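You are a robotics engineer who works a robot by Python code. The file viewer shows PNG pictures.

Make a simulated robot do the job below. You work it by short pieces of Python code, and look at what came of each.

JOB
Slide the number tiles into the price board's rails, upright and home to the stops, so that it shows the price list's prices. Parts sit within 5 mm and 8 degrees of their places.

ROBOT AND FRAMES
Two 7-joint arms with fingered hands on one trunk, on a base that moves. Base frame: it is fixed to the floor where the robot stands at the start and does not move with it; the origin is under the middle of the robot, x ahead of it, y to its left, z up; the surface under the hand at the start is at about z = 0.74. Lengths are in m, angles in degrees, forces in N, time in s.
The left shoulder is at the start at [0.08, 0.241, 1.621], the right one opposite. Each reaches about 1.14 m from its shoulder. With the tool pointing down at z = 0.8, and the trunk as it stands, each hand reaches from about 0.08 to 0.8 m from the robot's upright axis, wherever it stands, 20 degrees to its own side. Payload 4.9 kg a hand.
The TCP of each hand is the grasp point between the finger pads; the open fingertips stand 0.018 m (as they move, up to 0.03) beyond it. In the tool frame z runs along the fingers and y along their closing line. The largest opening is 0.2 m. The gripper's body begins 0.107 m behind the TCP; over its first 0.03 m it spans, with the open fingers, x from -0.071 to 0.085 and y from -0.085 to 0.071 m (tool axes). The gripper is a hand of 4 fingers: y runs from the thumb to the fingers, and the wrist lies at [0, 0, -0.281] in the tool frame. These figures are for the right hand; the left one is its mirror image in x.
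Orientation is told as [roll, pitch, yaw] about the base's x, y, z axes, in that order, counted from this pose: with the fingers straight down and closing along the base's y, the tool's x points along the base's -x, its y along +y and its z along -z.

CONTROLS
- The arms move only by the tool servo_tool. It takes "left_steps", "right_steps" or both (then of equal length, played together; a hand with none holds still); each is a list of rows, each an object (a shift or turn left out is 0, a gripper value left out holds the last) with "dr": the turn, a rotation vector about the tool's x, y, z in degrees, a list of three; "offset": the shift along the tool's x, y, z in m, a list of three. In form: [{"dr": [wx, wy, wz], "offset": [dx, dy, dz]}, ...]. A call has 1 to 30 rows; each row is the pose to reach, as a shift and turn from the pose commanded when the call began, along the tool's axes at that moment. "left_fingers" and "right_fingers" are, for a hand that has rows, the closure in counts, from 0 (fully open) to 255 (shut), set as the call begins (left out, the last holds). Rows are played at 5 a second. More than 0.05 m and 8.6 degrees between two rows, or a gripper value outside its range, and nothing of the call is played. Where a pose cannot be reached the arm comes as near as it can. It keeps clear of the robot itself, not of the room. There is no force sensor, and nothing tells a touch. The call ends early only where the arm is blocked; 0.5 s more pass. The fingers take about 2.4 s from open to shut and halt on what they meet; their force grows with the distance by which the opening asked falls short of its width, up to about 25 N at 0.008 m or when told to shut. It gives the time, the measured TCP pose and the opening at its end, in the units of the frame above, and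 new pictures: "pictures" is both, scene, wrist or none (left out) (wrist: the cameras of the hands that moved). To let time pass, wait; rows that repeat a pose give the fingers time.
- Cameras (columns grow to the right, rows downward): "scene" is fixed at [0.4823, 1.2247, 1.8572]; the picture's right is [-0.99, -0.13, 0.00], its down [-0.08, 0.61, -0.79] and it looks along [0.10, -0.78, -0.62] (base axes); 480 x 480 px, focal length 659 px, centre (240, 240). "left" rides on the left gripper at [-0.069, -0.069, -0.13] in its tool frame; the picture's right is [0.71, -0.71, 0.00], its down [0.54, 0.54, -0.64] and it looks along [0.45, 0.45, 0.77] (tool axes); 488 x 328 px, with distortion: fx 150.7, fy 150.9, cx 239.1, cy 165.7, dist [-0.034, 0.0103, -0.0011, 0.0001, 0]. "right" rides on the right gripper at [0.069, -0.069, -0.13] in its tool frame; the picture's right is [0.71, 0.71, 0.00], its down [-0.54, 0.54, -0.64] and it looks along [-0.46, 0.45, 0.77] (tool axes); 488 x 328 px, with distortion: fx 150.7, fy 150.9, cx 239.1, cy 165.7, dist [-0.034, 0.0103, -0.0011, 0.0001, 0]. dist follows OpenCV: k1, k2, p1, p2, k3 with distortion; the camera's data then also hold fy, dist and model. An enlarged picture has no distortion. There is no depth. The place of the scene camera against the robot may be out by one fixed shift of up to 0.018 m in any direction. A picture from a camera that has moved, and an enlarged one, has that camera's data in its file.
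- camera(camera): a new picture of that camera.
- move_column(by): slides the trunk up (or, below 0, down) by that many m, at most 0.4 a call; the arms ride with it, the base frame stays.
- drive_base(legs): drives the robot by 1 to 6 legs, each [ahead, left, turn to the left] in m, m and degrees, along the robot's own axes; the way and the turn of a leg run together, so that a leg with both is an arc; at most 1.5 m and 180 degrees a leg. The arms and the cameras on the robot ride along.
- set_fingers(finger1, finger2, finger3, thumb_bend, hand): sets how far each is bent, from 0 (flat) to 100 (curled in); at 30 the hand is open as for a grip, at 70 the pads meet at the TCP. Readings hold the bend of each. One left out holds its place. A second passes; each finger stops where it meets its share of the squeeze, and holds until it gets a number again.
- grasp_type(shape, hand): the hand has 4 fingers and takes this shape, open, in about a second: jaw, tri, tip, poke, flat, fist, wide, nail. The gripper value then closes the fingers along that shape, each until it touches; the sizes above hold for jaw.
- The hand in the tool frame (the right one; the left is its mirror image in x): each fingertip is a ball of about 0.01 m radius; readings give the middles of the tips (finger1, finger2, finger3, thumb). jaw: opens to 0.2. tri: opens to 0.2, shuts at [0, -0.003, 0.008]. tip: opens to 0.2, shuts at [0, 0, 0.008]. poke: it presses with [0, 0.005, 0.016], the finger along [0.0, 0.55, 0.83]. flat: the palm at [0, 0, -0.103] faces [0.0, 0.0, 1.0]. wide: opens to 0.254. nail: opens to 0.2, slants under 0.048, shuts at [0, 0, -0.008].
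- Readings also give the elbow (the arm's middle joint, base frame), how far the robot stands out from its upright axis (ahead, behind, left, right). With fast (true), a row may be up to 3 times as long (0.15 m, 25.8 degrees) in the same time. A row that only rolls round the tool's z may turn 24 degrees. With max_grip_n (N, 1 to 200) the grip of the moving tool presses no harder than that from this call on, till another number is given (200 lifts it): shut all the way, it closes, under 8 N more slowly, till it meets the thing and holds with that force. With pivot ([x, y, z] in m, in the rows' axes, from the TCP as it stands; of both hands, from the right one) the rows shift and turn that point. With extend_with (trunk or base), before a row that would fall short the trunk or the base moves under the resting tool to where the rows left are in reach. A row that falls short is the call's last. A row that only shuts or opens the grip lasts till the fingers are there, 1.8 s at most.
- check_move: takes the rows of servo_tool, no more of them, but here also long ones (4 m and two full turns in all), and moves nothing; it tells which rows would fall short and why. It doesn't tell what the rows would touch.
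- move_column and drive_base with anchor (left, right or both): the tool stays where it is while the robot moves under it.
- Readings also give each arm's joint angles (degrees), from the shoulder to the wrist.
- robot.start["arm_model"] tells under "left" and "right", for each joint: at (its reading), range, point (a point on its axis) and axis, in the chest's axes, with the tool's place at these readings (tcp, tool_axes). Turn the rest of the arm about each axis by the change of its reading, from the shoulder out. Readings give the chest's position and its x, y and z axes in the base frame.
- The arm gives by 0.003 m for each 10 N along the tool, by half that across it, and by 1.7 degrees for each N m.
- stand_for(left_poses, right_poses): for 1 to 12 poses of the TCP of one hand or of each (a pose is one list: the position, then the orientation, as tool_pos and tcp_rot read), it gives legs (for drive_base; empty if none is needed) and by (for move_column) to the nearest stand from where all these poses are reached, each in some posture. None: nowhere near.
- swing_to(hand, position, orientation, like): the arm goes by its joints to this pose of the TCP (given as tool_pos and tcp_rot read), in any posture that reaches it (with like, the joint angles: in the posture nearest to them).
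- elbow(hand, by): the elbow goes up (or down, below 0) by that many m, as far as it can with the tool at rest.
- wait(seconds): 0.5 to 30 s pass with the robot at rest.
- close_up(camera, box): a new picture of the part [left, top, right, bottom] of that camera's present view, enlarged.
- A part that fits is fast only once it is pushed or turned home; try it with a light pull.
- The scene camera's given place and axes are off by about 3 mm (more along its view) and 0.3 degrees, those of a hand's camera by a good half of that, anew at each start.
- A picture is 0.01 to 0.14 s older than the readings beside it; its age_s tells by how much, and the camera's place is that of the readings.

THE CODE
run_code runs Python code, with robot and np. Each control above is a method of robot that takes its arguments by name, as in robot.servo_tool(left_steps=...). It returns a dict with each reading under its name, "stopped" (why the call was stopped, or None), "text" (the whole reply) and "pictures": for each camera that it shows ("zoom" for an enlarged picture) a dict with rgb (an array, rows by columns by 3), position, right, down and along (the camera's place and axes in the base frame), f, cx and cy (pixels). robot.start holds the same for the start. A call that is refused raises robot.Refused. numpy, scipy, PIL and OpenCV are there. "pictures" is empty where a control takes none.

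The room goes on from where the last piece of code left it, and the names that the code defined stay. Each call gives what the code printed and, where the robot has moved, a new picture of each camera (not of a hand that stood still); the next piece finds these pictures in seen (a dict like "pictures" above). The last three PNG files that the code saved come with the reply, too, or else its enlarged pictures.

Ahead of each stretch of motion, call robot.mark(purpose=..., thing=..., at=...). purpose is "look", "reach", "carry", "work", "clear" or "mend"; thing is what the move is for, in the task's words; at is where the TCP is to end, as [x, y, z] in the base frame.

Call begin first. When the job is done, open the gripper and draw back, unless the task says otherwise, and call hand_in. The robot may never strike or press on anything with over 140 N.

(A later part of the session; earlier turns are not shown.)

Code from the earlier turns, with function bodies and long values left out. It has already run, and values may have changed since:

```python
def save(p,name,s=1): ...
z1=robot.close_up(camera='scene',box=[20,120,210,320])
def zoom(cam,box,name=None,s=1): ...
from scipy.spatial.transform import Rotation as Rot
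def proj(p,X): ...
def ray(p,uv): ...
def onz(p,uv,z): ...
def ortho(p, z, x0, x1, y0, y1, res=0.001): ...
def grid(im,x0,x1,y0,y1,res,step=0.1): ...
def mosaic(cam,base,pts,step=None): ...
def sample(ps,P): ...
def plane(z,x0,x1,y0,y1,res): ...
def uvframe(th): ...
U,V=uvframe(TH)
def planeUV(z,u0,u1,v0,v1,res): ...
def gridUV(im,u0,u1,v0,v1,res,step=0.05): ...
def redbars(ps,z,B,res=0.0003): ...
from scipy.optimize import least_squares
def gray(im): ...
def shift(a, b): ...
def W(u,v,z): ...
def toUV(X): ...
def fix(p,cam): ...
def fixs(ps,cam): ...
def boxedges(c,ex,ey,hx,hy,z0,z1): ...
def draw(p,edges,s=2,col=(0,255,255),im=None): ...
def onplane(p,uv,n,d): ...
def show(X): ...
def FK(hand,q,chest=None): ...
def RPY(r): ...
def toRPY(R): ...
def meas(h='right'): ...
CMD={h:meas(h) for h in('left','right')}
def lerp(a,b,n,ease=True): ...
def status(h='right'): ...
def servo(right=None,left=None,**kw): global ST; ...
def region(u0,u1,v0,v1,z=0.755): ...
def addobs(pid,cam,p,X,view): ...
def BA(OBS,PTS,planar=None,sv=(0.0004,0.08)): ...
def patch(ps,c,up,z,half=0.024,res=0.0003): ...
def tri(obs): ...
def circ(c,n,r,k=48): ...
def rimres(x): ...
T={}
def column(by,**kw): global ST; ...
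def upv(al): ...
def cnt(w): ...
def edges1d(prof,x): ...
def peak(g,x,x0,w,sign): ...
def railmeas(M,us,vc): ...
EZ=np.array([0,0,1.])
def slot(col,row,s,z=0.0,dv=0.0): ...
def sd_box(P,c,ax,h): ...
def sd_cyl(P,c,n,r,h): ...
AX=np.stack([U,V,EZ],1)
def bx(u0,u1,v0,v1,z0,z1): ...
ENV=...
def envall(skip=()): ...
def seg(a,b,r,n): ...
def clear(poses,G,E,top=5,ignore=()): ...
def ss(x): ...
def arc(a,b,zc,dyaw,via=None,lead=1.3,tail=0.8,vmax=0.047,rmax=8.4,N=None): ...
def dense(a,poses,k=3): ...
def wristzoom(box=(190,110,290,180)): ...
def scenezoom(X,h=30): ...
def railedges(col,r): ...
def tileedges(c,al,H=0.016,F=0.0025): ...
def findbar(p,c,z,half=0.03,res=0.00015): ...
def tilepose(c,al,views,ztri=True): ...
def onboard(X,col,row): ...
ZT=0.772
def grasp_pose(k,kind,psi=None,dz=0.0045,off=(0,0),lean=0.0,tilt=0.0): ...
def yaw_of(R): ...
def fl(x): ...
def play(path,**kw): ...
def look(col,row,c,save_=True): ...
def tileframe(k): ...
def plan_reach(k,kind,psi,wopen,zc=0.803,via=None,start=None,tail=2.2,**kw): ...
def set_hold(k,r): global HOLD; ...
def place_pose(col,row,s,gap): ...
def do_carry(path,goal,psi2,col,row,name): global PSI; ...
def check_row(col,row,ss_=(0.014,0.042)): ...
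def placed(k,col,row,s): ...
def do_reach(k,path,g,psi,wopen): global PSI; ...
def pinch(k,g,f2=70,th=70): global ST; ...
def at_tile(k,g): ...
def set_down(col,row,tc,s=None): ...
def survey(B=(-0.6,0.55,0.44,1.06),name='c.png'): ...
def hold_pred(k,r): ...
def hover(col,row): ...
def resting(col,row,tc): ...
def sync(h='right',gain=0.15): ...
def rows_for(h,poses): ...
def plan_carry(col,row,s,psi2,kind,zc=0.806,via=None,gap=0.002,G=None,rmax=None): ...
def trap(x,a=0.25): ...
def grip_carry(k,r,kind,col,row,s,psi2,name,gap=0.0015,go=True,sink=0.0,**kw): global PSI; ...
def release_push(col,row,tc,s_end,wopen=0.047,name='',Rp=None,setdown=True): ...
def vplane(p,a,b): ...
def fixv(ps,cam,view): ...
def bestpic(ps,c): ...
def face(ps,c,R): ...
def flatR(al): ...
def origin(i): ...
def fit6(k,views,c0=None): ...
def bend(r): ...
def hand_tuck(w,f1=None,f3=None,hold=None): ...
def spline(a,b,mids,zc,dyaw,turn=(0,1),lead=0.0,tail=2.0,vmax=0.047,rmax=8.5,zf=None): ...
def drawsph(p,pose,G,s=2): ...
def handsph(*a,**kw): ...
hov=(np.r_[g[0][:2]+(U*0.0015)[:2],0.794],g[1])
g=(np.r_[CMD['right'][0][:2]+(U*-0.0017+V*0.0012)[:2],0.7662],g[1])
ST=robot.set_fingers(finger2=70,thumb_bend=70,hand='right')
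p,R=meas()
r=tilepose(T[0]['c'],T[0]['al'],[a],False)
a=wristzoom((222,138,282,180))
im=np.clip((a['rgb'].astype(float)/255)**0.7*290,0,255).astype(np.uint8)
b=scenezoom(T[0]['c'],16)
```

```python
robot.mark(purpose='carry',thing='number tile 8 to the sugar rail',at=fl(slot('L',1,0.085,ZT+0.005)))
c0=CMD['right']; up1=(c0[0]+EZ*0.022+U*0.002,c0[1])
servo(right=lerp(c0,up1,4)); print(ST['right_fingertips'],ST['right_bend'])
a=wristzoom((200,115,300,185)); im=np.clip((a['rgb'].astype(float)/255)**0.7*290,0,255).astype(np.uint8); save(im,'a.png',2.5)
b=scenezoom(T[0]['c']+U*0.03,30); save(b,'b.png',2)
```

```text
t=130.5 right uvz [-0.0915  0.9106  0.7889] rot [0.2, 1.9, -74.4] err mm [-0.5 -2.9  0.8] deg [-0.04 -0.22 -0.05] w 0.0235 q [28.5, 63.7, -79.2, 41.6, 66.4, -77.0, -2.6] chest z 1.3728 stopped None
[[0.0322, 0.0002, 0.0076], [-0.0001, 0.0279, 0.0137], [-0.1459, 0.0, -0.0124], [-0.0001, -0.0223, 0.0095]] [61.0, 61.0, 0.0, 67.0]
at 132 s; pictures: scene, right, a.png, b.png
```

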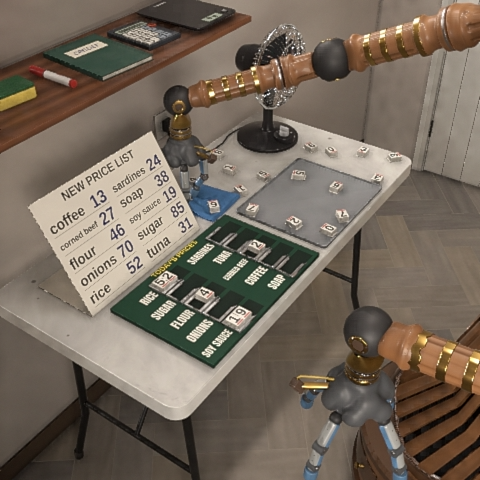

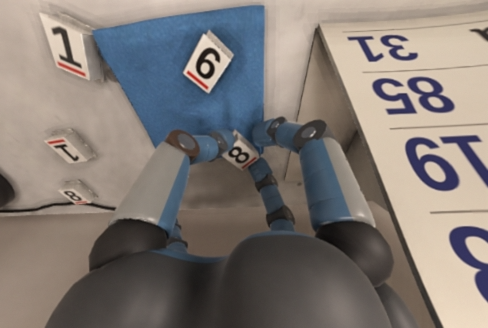

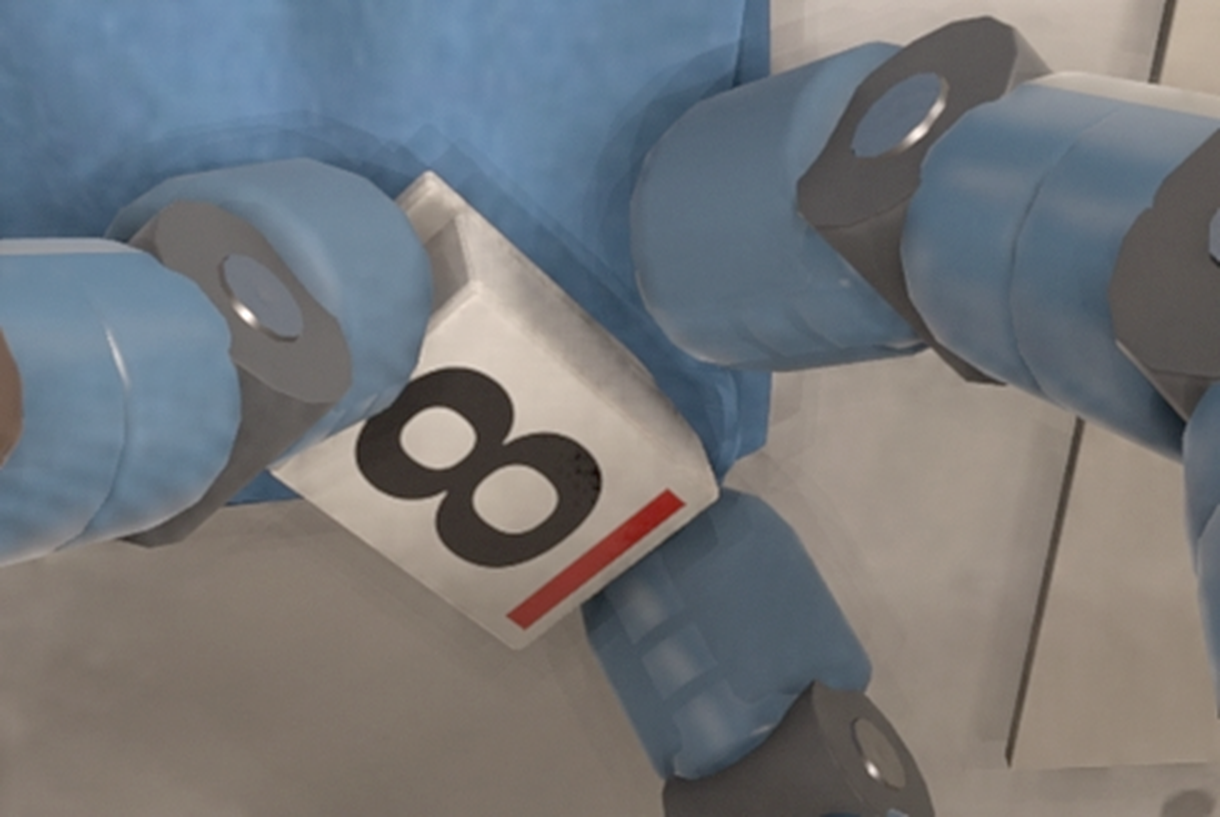

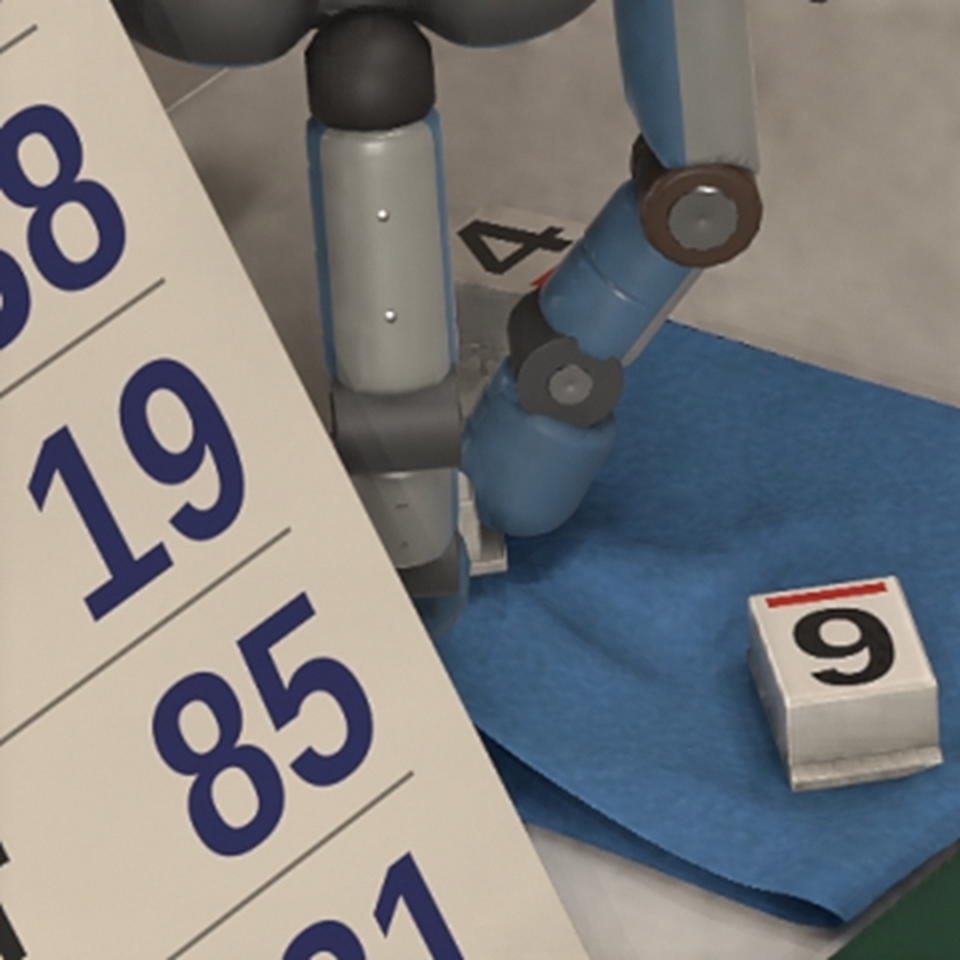

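```python
robot.mark(purpose='mend',thing='number tile 8, free the caught cloth',at=fl(c0[0]))
back=(c0[0]+EZ*0.002,c0[1])
servo(right=lerp(CMD['right'],back,4))
ST=robot.set_fingers(finger2=57,thumb_bend=57,hand='right'); print(ST['right_fingertips'],ST['right_bend'])
a=wristzoom((200,115,300,185)); im=np.clip((a['rgb'].astype(float)/255)**0.7*290,0,255).astype(np.uint8); save(im,'a.png',2.5)
b=scenezoom(T[0]['c']+U*0.03,30); save(b,'b.png',2)
```

```text
t=133.8 right uvz [-0.096   0.9099  0.7707] rot [0.2, 1.9, -74.4] err mm [ 0.  -0.3  2.6] deg [-0.04 -0.22 -0.05] w 0.0236 q [26.2, 62.8, -78.5, 37.5, 66.3, -75.1, -4.3] chest z 1.3728 stopped None
[[0.0322, 0.0002, 0.0076], [0.0002, 0.0315, 0.013], [-0.1459, 0.0, -0.0124], [0.0, -0.0309, 0.0087]] [61.0, 59.0, 0.0, 63.0]
at 136 s; pictures: scene, right, a.png, b.png
```

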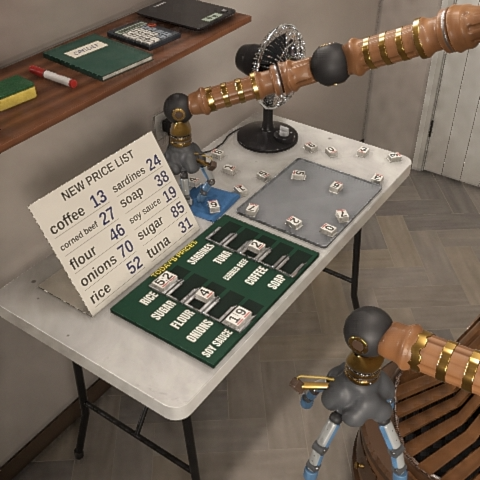

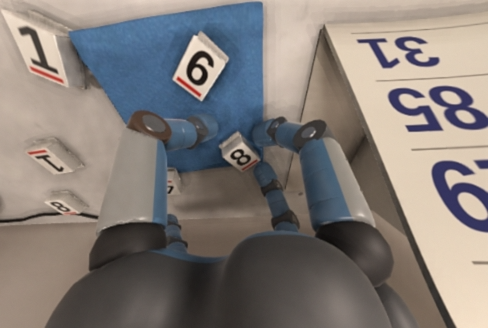

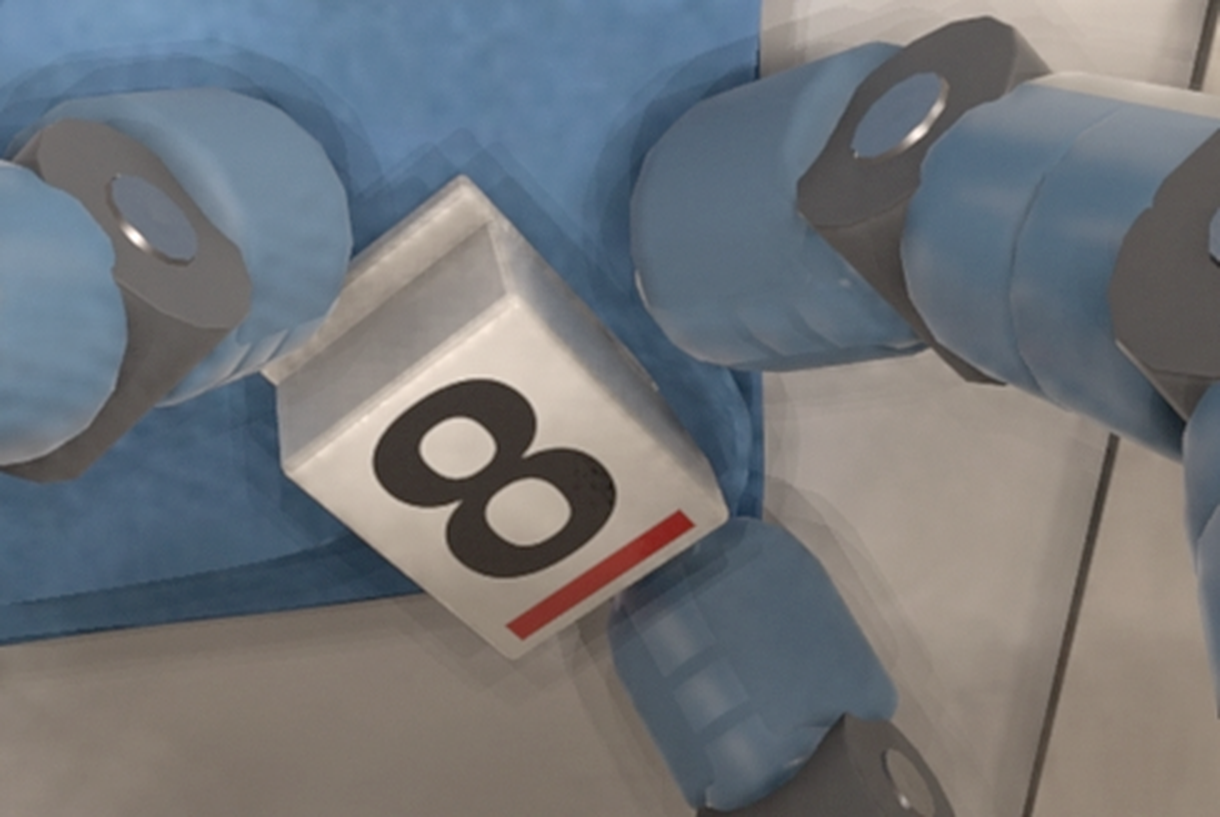

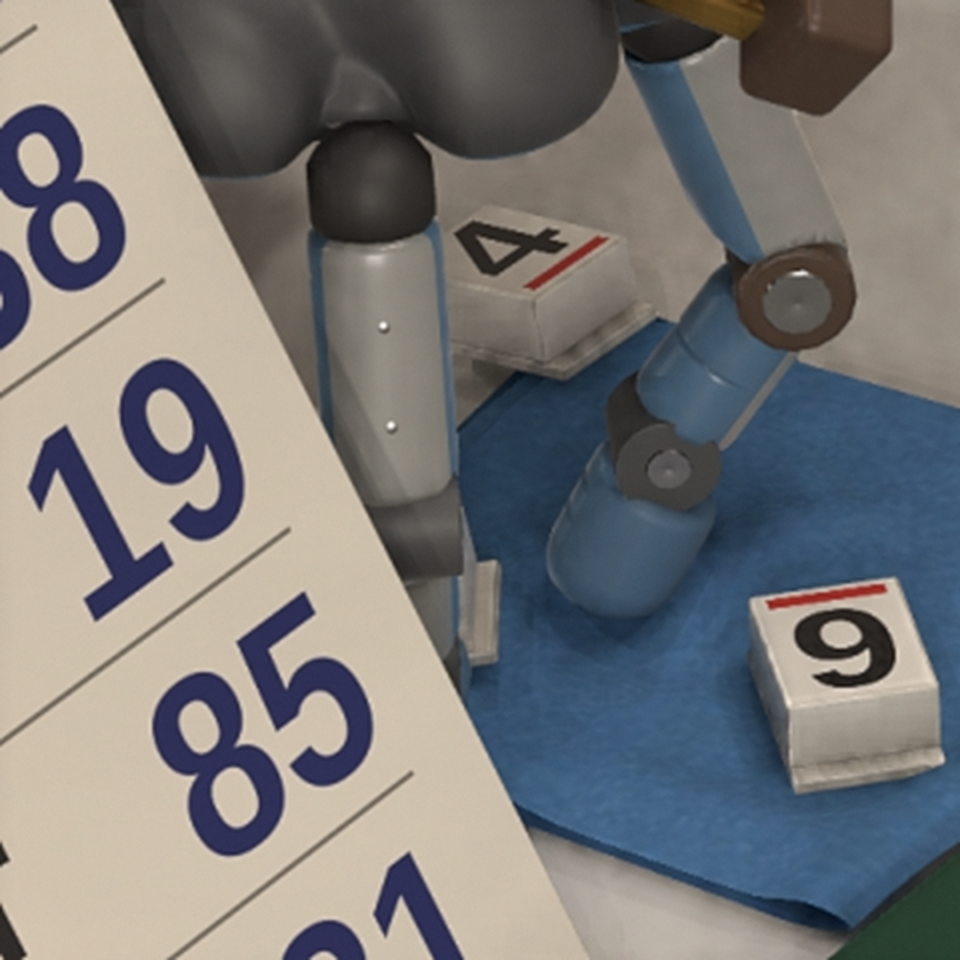

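```python
r_=robot.check_move(right_steps=[{'offset':[0,0,0],'dr':[0,0,0]}]); p,R=meas()
print([(R.T@(np.array(f)-p)).round(3) for f in r_['right fingertips at the last pose, as now bent (base frame)']])
c1=CMD['right']; up1=(c1[0]+EZ*0.024+R[:,1]*0.002,c1[1])
servo(right=[(c1[0]+EZ*0.004+R[:,1]*0.002,c1[1])]+lerp(c1,up1,4)[1:]); print(ST['right_fingertips'],ST['right_bend'])
a=wristzoom((200,115,300,185)); im=np.clip((a['rgb'].astype(float)/255)**0.7*290,0,255).astype(np.uint8); save(im,'a.png',2.5)
b=scenezoom(T[0]['c']+U*0.03,30); save(b,'b.png',2)
c,R6=fit6(0,[[wristzoom()]],T[0]['c']-U*0.003+V*0.003)
```

```text
[array([0.031, 0.   , 0.007]), array([-0.   ,  0.045,  0.008]), array([-0.147,  0.   , -0.014]), array([-0.001, -0.044,  0.007])]
t=141.5 right uvz [-0.0972  0.9106  0.7932] rot [0.2, 1.9, -74.4] err mm [-0.7 -0.1  1.1] deg [-0.04 -0.22 -0.05] w 0.0397 q [28.1, 63.7, -78.2, 41.8, 65.7, -77.8, -2.3] chest z 1.3728 stopped None
[[0.0322, 0.0002, 0.0076], [-0.0001, 0.0451, 0.0087], [-0.1459, 0.0, -0.0124], [-0.0008, -0.0445, 0.008]] [61.0, 56.0, 0.0, 56.0]
0 c [-0.0951  0.9134  0.7579] al -176.8 roll(x up) -7.4 pitch(top up) 22.8 ncc [0.474] [ 0. -0.]
at 141 s; pictures: scene, right, a.png, b.png
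```

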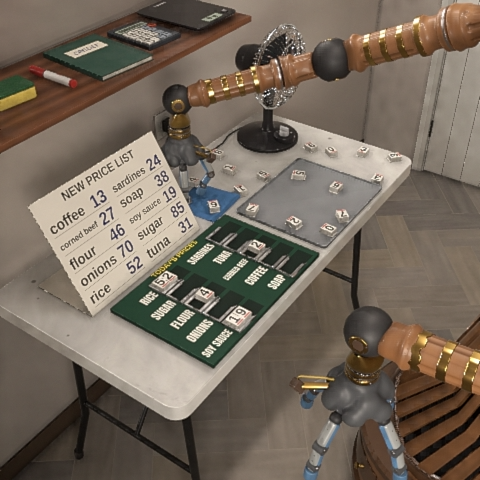

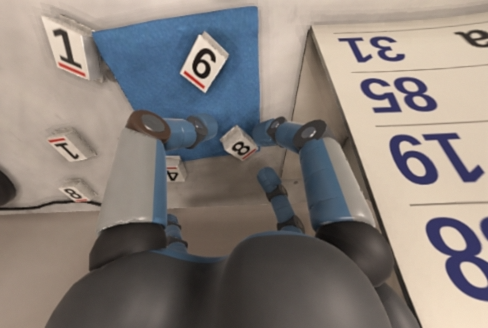

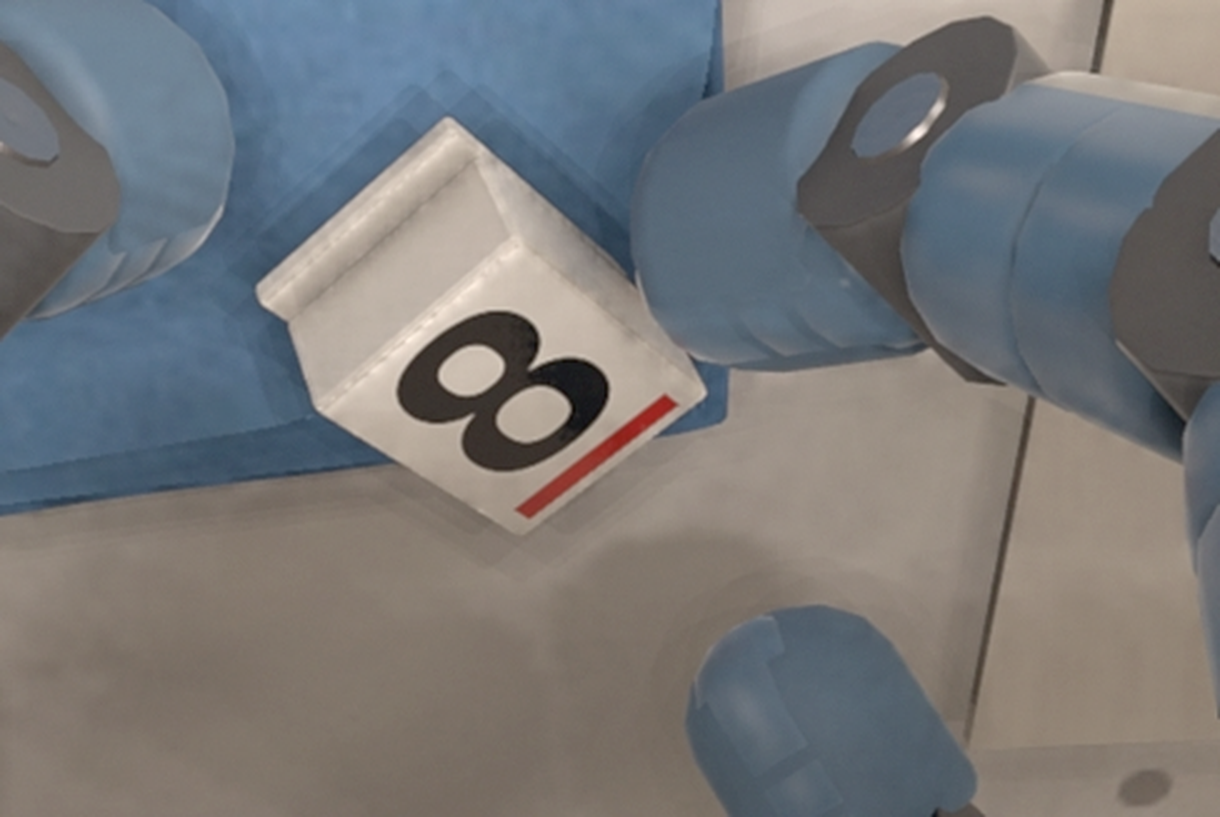

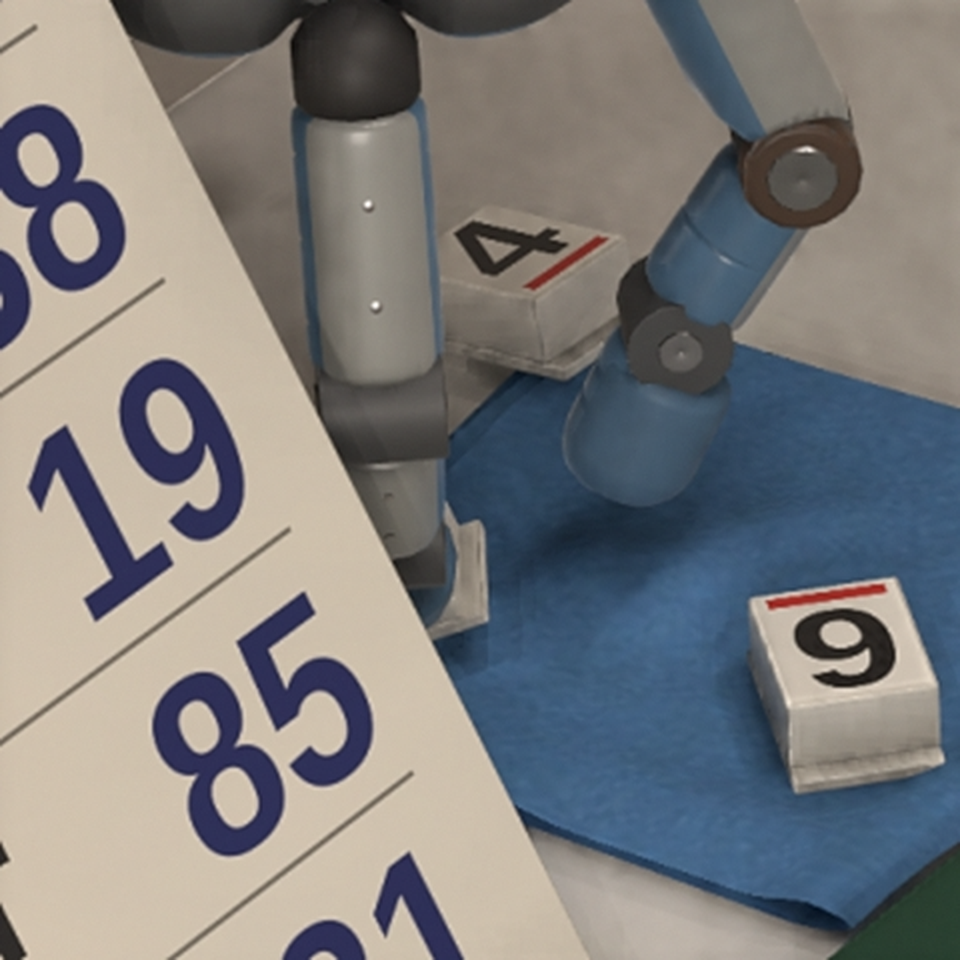

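```python
a=wristzoom((200,115,300,185)); b=scenezoom(T[0]['c']+U*0.03,30)
obs=[(a,(315,408),(-0.0137,0.0175,-0.0004)),(a,(518,240),(0.0137,0.0175,-0.0004)),(a,(707,392),(0.0137,-0.0175,-0.0004)),(a,(522,535),(-0.0137,-0.0175,-0.0004)),
     (a,(257,292),(-0.014,0.0215,-0.016)),(a,(447,118),(0.014,0.0215,-0.016)),(a,(521,512),(-0.0108,-0.014,0)),(a,(672,399),(0.0108,-0.014,0))]
obs=[(p_,np.array(q)/2.5,np.array(m)) for p_,q,m in obs]+[(b,np.array([483,523])/2,np.array((-0.014,0.0215,-0.016))),(b,np.array([489,621])/2,np.array((0.014,0.0215,-0.016)))]
R0_=flatR(-168)
def f(x):
    R=Rot.from_rotvec(x[3:]).as_matrix()@R0_; return np.concatenate([proj(p_,x[:3]+R@m)-q for p_,q,m in obs])
s=least_squares(f,np.r_[T[0]['c'],0,0,0],x_scale=[1e-3]*3+[0.03]*3); c=s.x[:3]; R6=Rot.from_rotvec(s.x[3:]).as_matrix()@R0_
print(s.fun.round(1)); 
def desc(c,R): print('c',np.r_[toUV(c),c[2]].round(4),'al',round(np.degrees(np.arctan2(R[1,1],R[0,1])),1),'roll',round(np.degrees(np.arcsin(R[2,0])),1),'pitch',round(np.degrees(np.arcsin(R[2,1])),1))
desc(c,R6)
for sx in(-1,1):
    for sy in(-1,1): print(sx,sy,show(c+R6@[sx*0.014,sy*0.0215,-0.016]))
T[0].update(c=c,R=R6,al=float(np.degrees(np.arctan2(R6[1,1],R6[0,1]))))
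c2,R2=fit6(0,[[wristzoom()]],c)
B=(-0.16,-0.02,0.84,0.97); res=0.00015
w=wristzoom((190,100,310,190)); save(np.clip((gridUV(sample([w],planeUV(0.745,*B,res)),*B,res,0.01)/255.)**0.7*290,0,255).astype(np.uint8),'a.png')
```

```text
[ 0.2  0.2 -0.6 -1.2 -0.2  0.2 -0.5  0.1 -0.5  0.4  1.3 -0.2  0.5 -0.1
 -0.7 -0.7 -0.7  0.7 -1.  -1.8]
c [-0.1011  0.9133  0.767 ] al -168.3 roll -2.7 pitch 18.7
-1 -1 [-0.099  0.935  0.746]
-1 1 [-0.074  0.903  0.759]
1 -1 [-0.121  0.917  0.744]
1 1 [-0.095  0.885  0.758]
0 c [-0.1012  0.9135  0.7674] al -169.0 roll(x up) -3.5 pitch(top up) 19.7 ncc [0.971] [-0.  0.]
at 141 s; pictures: a.png
```

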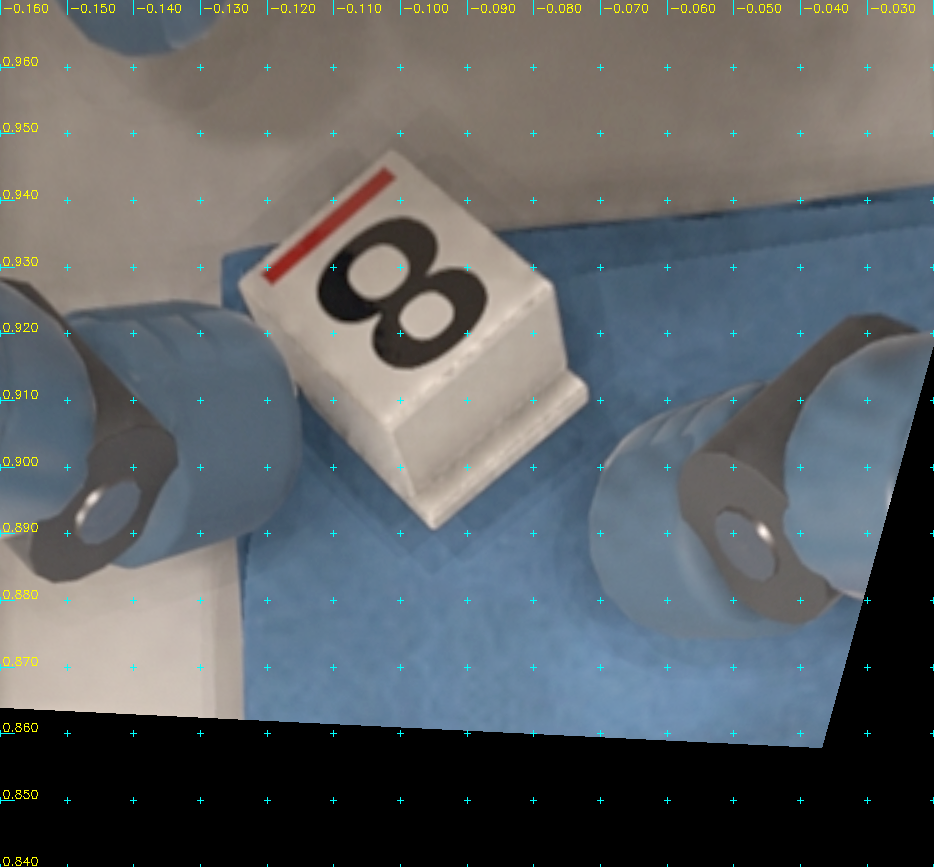

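```python
c=0.5*(c+c2); R6=R2; T[0].update(c=c,R=R6,al=-168.7)
def envall(skip=()):
    E=dict(ENV)
    for k,t in T.items():
        if k in skip: continue
        ax=tileframe(k)
        E[f'T{k}']=('b',t['c']-ax[:,2]*0.008,ax,np.array([0.0138,0.0178,0.008])); E[f'F{k}']=('b',t['c']-ax[:,2]*0.0147,ax,np.array([0.014,0.0215,0.0013]))
    return E
psi=T[0]['al']+90
for lean,tilt in((1,0),(1,6),(1,-6),(0,-8),(1,-8)):
    Rg=RPY([0,0,psi]); Rg=Rot.from_rotvec(Rg[:,1]*np.radians(lean)).as_matrix()@Rot.from_rotvec(Rg[:,0]*np.radians(tilt)).as_matrix()@Rg
    pv=c-R6[:,2]*0.0038; g=(pv-Rg[:,2]*0.008,Rg)
    print(lean,tilt,show(-Rg[:,2]),clear([g,(g[0]+EZ*0.025,Rg)],hand_tuck(0.07,0.032,0.032),envall(),7))
z=zoom('scene',[20,120,210,320]); print(shift(z1['pictures']['zoom']['rgb'][100:420,60:400].copy(),z['rgb'][100:420,60:400].copy()))
```

```text
1 0 [0.014 0.011 1.   ] [('f1/card', 2.5, 1), ('body/card', 5.2, 1), ('f3/cloth', 8.1, 0), ('f1/T0', 8.1, 0), ('f3/T0', 8.1, 0), ('thtip/cloth', 8.6, 0), ('f3/F0', 9.2, 0)]
1 6 [-0.051  0.093  0.994] [('body/card', -3.3, 0), ('f1/card', 0.7, 1), ('f3/cloth', 8.1, 0), ('f1/T0', 8.1, 0), ('f3/T0', 8.1, 0), ('f2tip/table', 8.9, 0), ('f3/F0', 9.2, 0)]
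1 -6 [ 0.078 -0.071  0.994] [('thtip/cloth', 3.9, 0), ('f1/card', 4.6, 1), ('f3/cloth', 8.1, 0), ('f1/T0', 8.1, 0), ('f3/T0', 8.1, 0), ('thtip/table', 8.9, 0), ('f3/F0', 9.2, 0)]
0 -8 [ 0.086 -0.109  0.99 ] [('thtip/cloth', 2.4, 0), ('f1/card', 4.8, 1), ('thtip/table', 7.4, 0), ('f1/T0', 8.1, 0), ('f3/T0', 8.1, 0), ('f3/cloth', 8.6, 0), ('f1/cloth', 9.2, 0)]
1 -8 [ 0.1   -0.099  0.99 ] [('thtip/cloth', 2.4, 0), ('f1/card', 5.6, 1), ('thtip/table', 7.4, 0), ('f3/cloth', 8.1, 0), ('f3/T0', 8.1, 0), ('f1/T0', 8.1, 0), ('f3/F0', 9.2, 0)]
(array([-0.00572777, -0.00668907], dtype=float32), 0.9700050354003906)
at 141 s; pictures: 367_zoom.png
```

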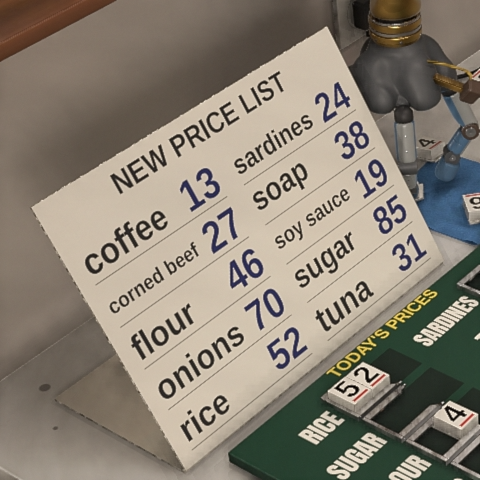

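```python
lean,tilt=1,-5
Rg=RPY([0,0,psi]); Rg=Rot.from_rotvec(Rg[:,1]*np.radians(lean)).as_matrix()@Rot.from_rotvec(Rg[:,0]*np.radians(tilt)).as_matrix()@Rg
pv=c-R6[:,2]*0.0038-Rg[:,0]*0.002; g=(pv-Rg[:,2]*0.008,Rg); hov=(g[0]+EZ*0.024,Rg)
robot.mark(purpose='mend',thing='number tile 8, grip it anew by its sides',at=fl(g[0]))
ST=robot.set_fingers(finger3=62,hand='right')
servo(right=lerp(CMD['right'],hov,8)); print(ST['right_fingertips'],ST['right_bend'])
while ST['right_fingertips'][2][0]<-0.036 and ST['time']<156:
    ST=robot.wait(seconds=1.5); print(ST['time'],ST['right_fingertips'],ST['right_bend'])
a=wristzoom((190,105,310,190)); save(a,'a.png',2)
c2,R2=fit6(0,[[wristzoom()]],c); p,R=meas(); print((R.T@(c2-p)*1000).round(1))
```

```text
t=144.8 right uvz [-0.0984  0.9119  0.7967] rot [4.9, 0.8, -78.6] err mm [-1.1  1.   1.1] deg [-0.22  0.06  0.1 ] w 0.0397 q [33.3, 61.7, -79.0, 51.3, 61.5, -75.3, 6.4] chest z 1.3728 stopped None
[[0.0322, 0.0002, 0.0076], [-0.0001, 0.0451, 0.0087], [-0.0957, 0.0006, 0.0151], [-0.0008, -0.0445, 0.008]] [61.0, 56.0, 35.0, 56.0]
146.3 [[0.0322, 0.0002, 0.0076], [-0.0001, 0.0451, 0.0087], [-0.0699, -0.0004, 0.0174], [-0.0008, -0.0445, 0.008]] [61.0, 56.0, 44.0, 56.0]
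147.8 [[0.0322, 0.0002, 0.0076], [-0.0001, 0.0451, 0.0087], [-0.0438, 0.0, 0.0154], [-0.0008, -0.0445, 0.008]] [61.0, 56.0, 54.0, 56.0]
149.3 [[0.0322, 0.0002, 0.0076], [-0.0001, 0.0451, 0.0087], [-0.0352, 0.0005, 0.0121], [-0.0008, -0.0445, 0.008]] [61.0, 56.0, 59.0, 56.0]
0 c [-0.1016  0.914   0.7661] al -168.8 roll(x up) -3.1 pitch(top up) 19.7 ncc [0.92] [ 0. -0.]
[ 0.8  1.2 30.8]
at 149 s; pictures: scene, right, a.png
```

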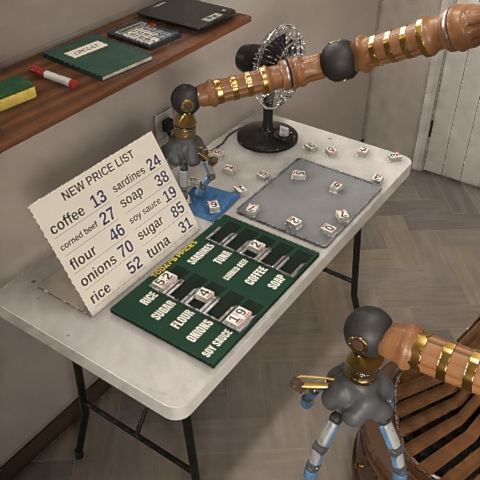

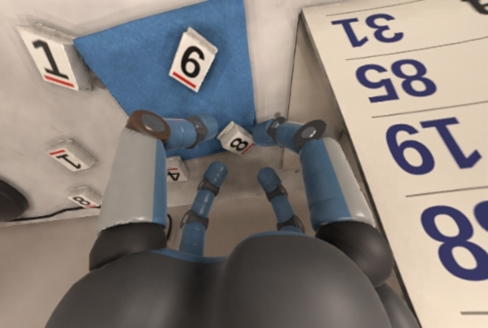

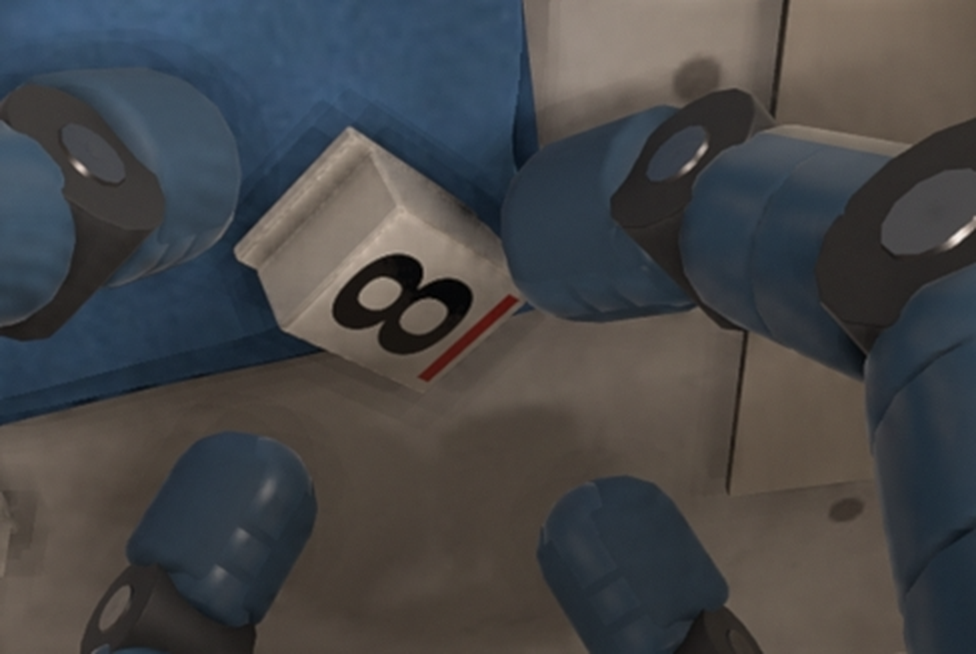

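```python
g=(g[0]-EZ*0.0008,g[1])
servo(right=lerp(CMD['right'],g,5)); print(ST['right_fingertips'],ST['right_bend'])
ST=robot.set_fingers(finger1=70,finger3=70,hand='right'); print(ST['right_fingertips'],ST['right_bend'])
a=wristzoom((190,105,310,190)); save(a,'a.png',2)
r_=robot.check_move(right_steps=[{'offset':[0,0,0],'dr':[0,0,0]}]); p,R=meas()
print([(R.T@(np.array(f)-p)).round(3) for f in r_['right fingertips at the last pose, as now bent (base frame)']])
c2,R2=fit6(0,[[wristzoom()]],c); print((R.T@(c2-p)*1000).round(1))
```

```text
t=150.8 right uvz [-0.0977  0.9129  0.7711] rot [4.9, 0.9, -78.6] err mm [-0.6 -0.1  0.3] deg [-0.12  0.08  0.1 ] w 0.04 q [31.7, 61.2, -80.2, 47.4, 62.6, -72.4, 5.0] chest z 1.3719 stopped None
[[0.0322, 0.0002, 0.0076], [-0.0001, 0.0451, 0.0087], [-0.0304, -0.0002, 0.0079], [-0.0008, -0.0445, 0.008]] [61.0, 56.0, 62.0, 56.0]
[[0.0273, 0.0004, 0.0088], [-0.0001, 0.0451, 0.0087], [-0.0239, 0.0003, 0.009], [-0.0008, -0.0445, 0.008]] [63.0, 56.0, 64.0, 56.0]
[array([0.025, 0.   , 0.009]), array([-0.001,  0.045,  0.009]), array([-0.022,  0.   ,  0.009]), array([-0.   , -0.044,  0.008])]
0 c [-0.1015  0.9109  0.7696] al -169.7 roll(x up) -9.8 pitch(top up) 24.3 ncc [0.907] [0. 0.]
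[4.3 0.8 1.6]
at 153 s; pictures: scene, right, a.png
```

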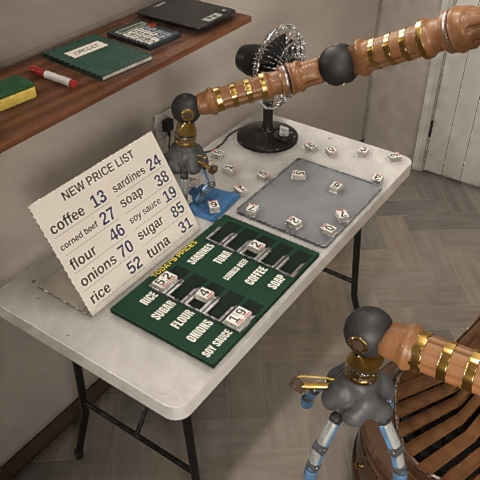

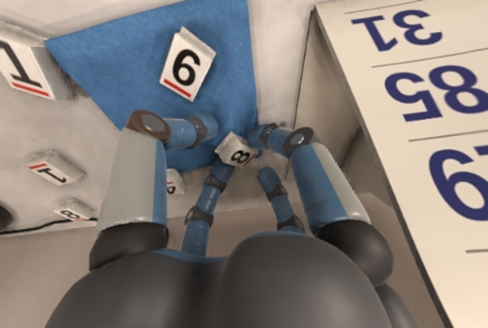

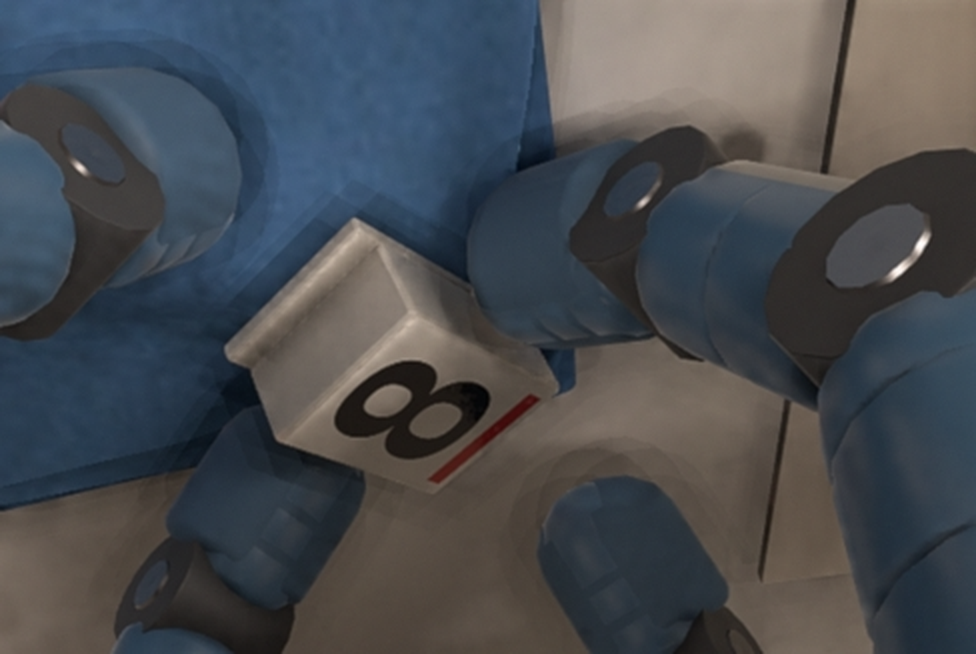

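```python
robot.mark(purpose='carry',thing='number tile 8 to the sugar rail',at=fl(slot('L',1,0.09,ZT+0.005)))
c0=CMD['right']; up1=(c0[0]+EZ*0.03+U*0.006-V*0.004,c0[1])
servo(right=lerp(c0,up1,4)); print(ST['right_fingertips'],ST['right_bend'])
a=wristzoom((190,105,310,190)); save(a,'a.png',2)
b=scenezoom(T[0]['c']+U*0.03,30); save(b,'b.png',2)
```

```text
t=154.9 right uvz [-0.0914  0.9095  0.8011] rot [4.9, 0.8, -78.6] err mm [-0.1 -0.7  0.3] deg [-0.22  0.06  0.1 ] w 0.0363 q [35.0, 61.9, -80.0, 53.8, 61.8, -76.0, 7.2] chest z 1.3719 stopped None
[[0.0248, -0.0003, 0.0103], [-0.0001, 0.0451, 0.0087], [-0.0206, -0.0003, 0.0102], [-0.0008, -0.0445, 0.008]] [64.0, 56.0, 65.0, 56.0]
at 155 s; pictures: scene, right, a.png, b.png
```

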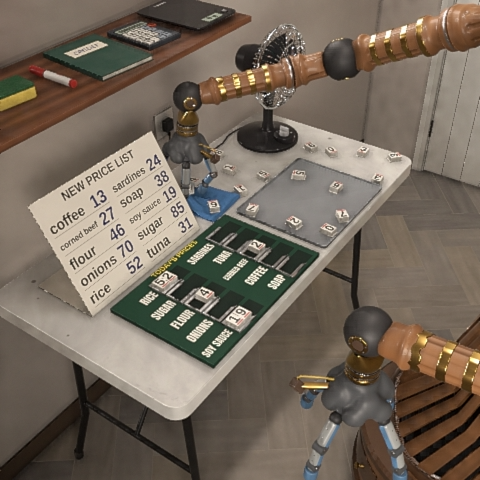

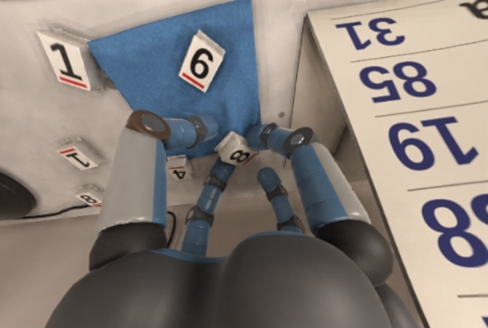

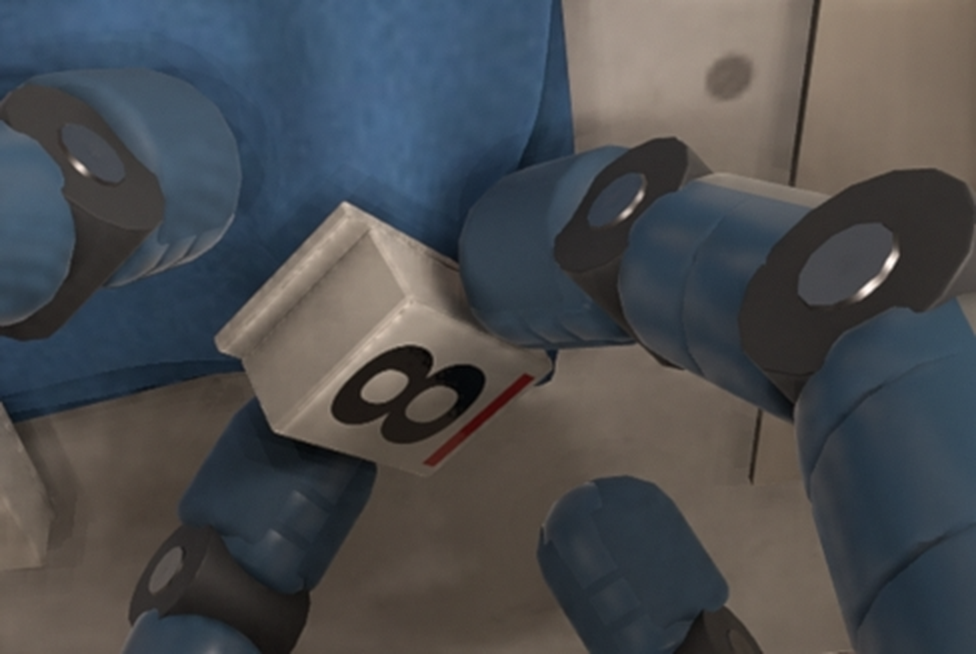

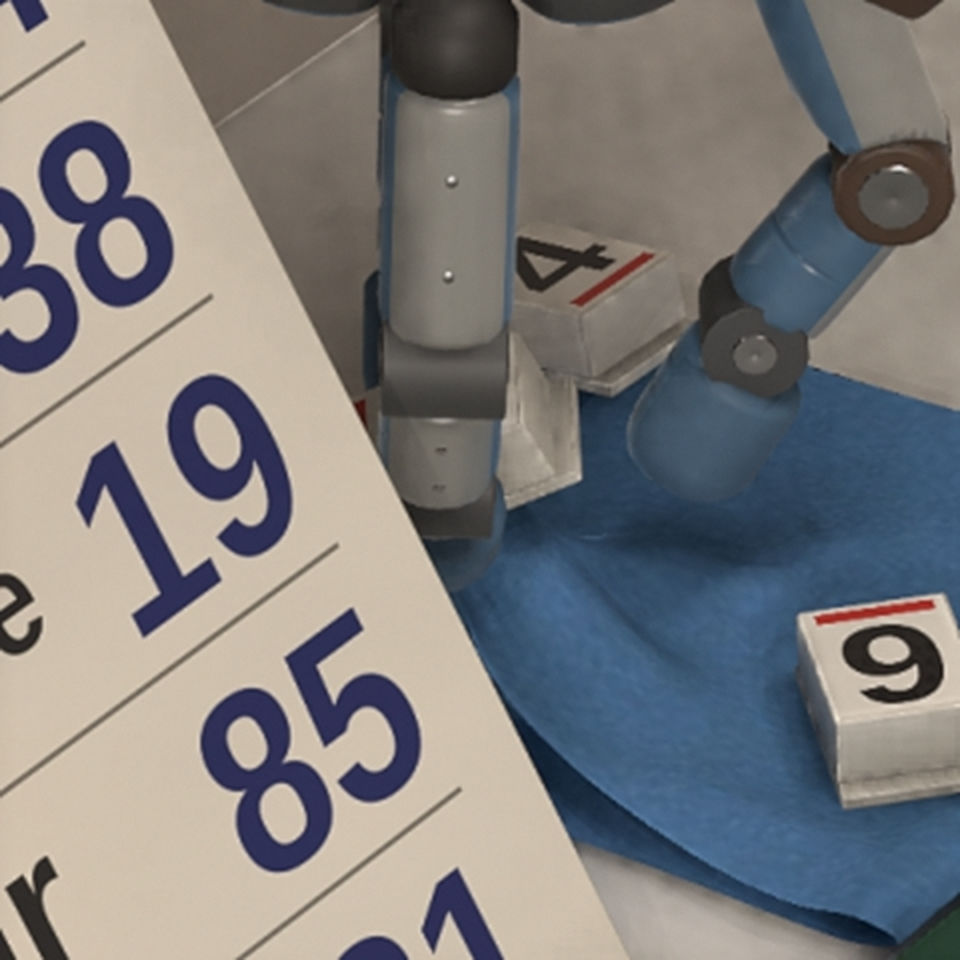

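```python
def bright(p,g=0.6): return np.clip((p['rgb'].astype(float)/255)**g*280,0,255).astype(np.uint8)
a=wristzoom((212,128,272,172)); save(bright(a),'a.png',2.5)
b=scenezoom(CMD['right'][0]-EZ*0.02,14); save(bright(b),'b.png',2)
c3,R3=fit6(0,[[wristzoom()]],c2+EZ*0.03+U*0.006-V*0.004) if False else (None,None)
T[0]['R']=Rot.from_rotvec(R2[:,0]*np.radians(9)).as_matrix()@R2
c3,R3=fit6(0,[[wristzoom()]],c2+EZ*0.029+U*0.006-V*0.003)
for sx in(-1,1):
    for sy in(-1,1): print(sx,sy,show(c3+R3@[sx*0.014,sy*0.0215,-0.016]))
```

```text
0 c [-0.0936  0.9077  0.7988] al -169.1 roll(x up) -3.9 pitch(top up) 24.0 ncc [0.883] [ 0. -0.]
-1 -1 [-0.09   0.928  0.776]
-1 1 [-0.066  0.897  0.794]
1 -1 [-0.111  0.91   0.775]
1 1 [-0.087  0.879  0.792]
at 155 s; pictures: a.png, b.png
```

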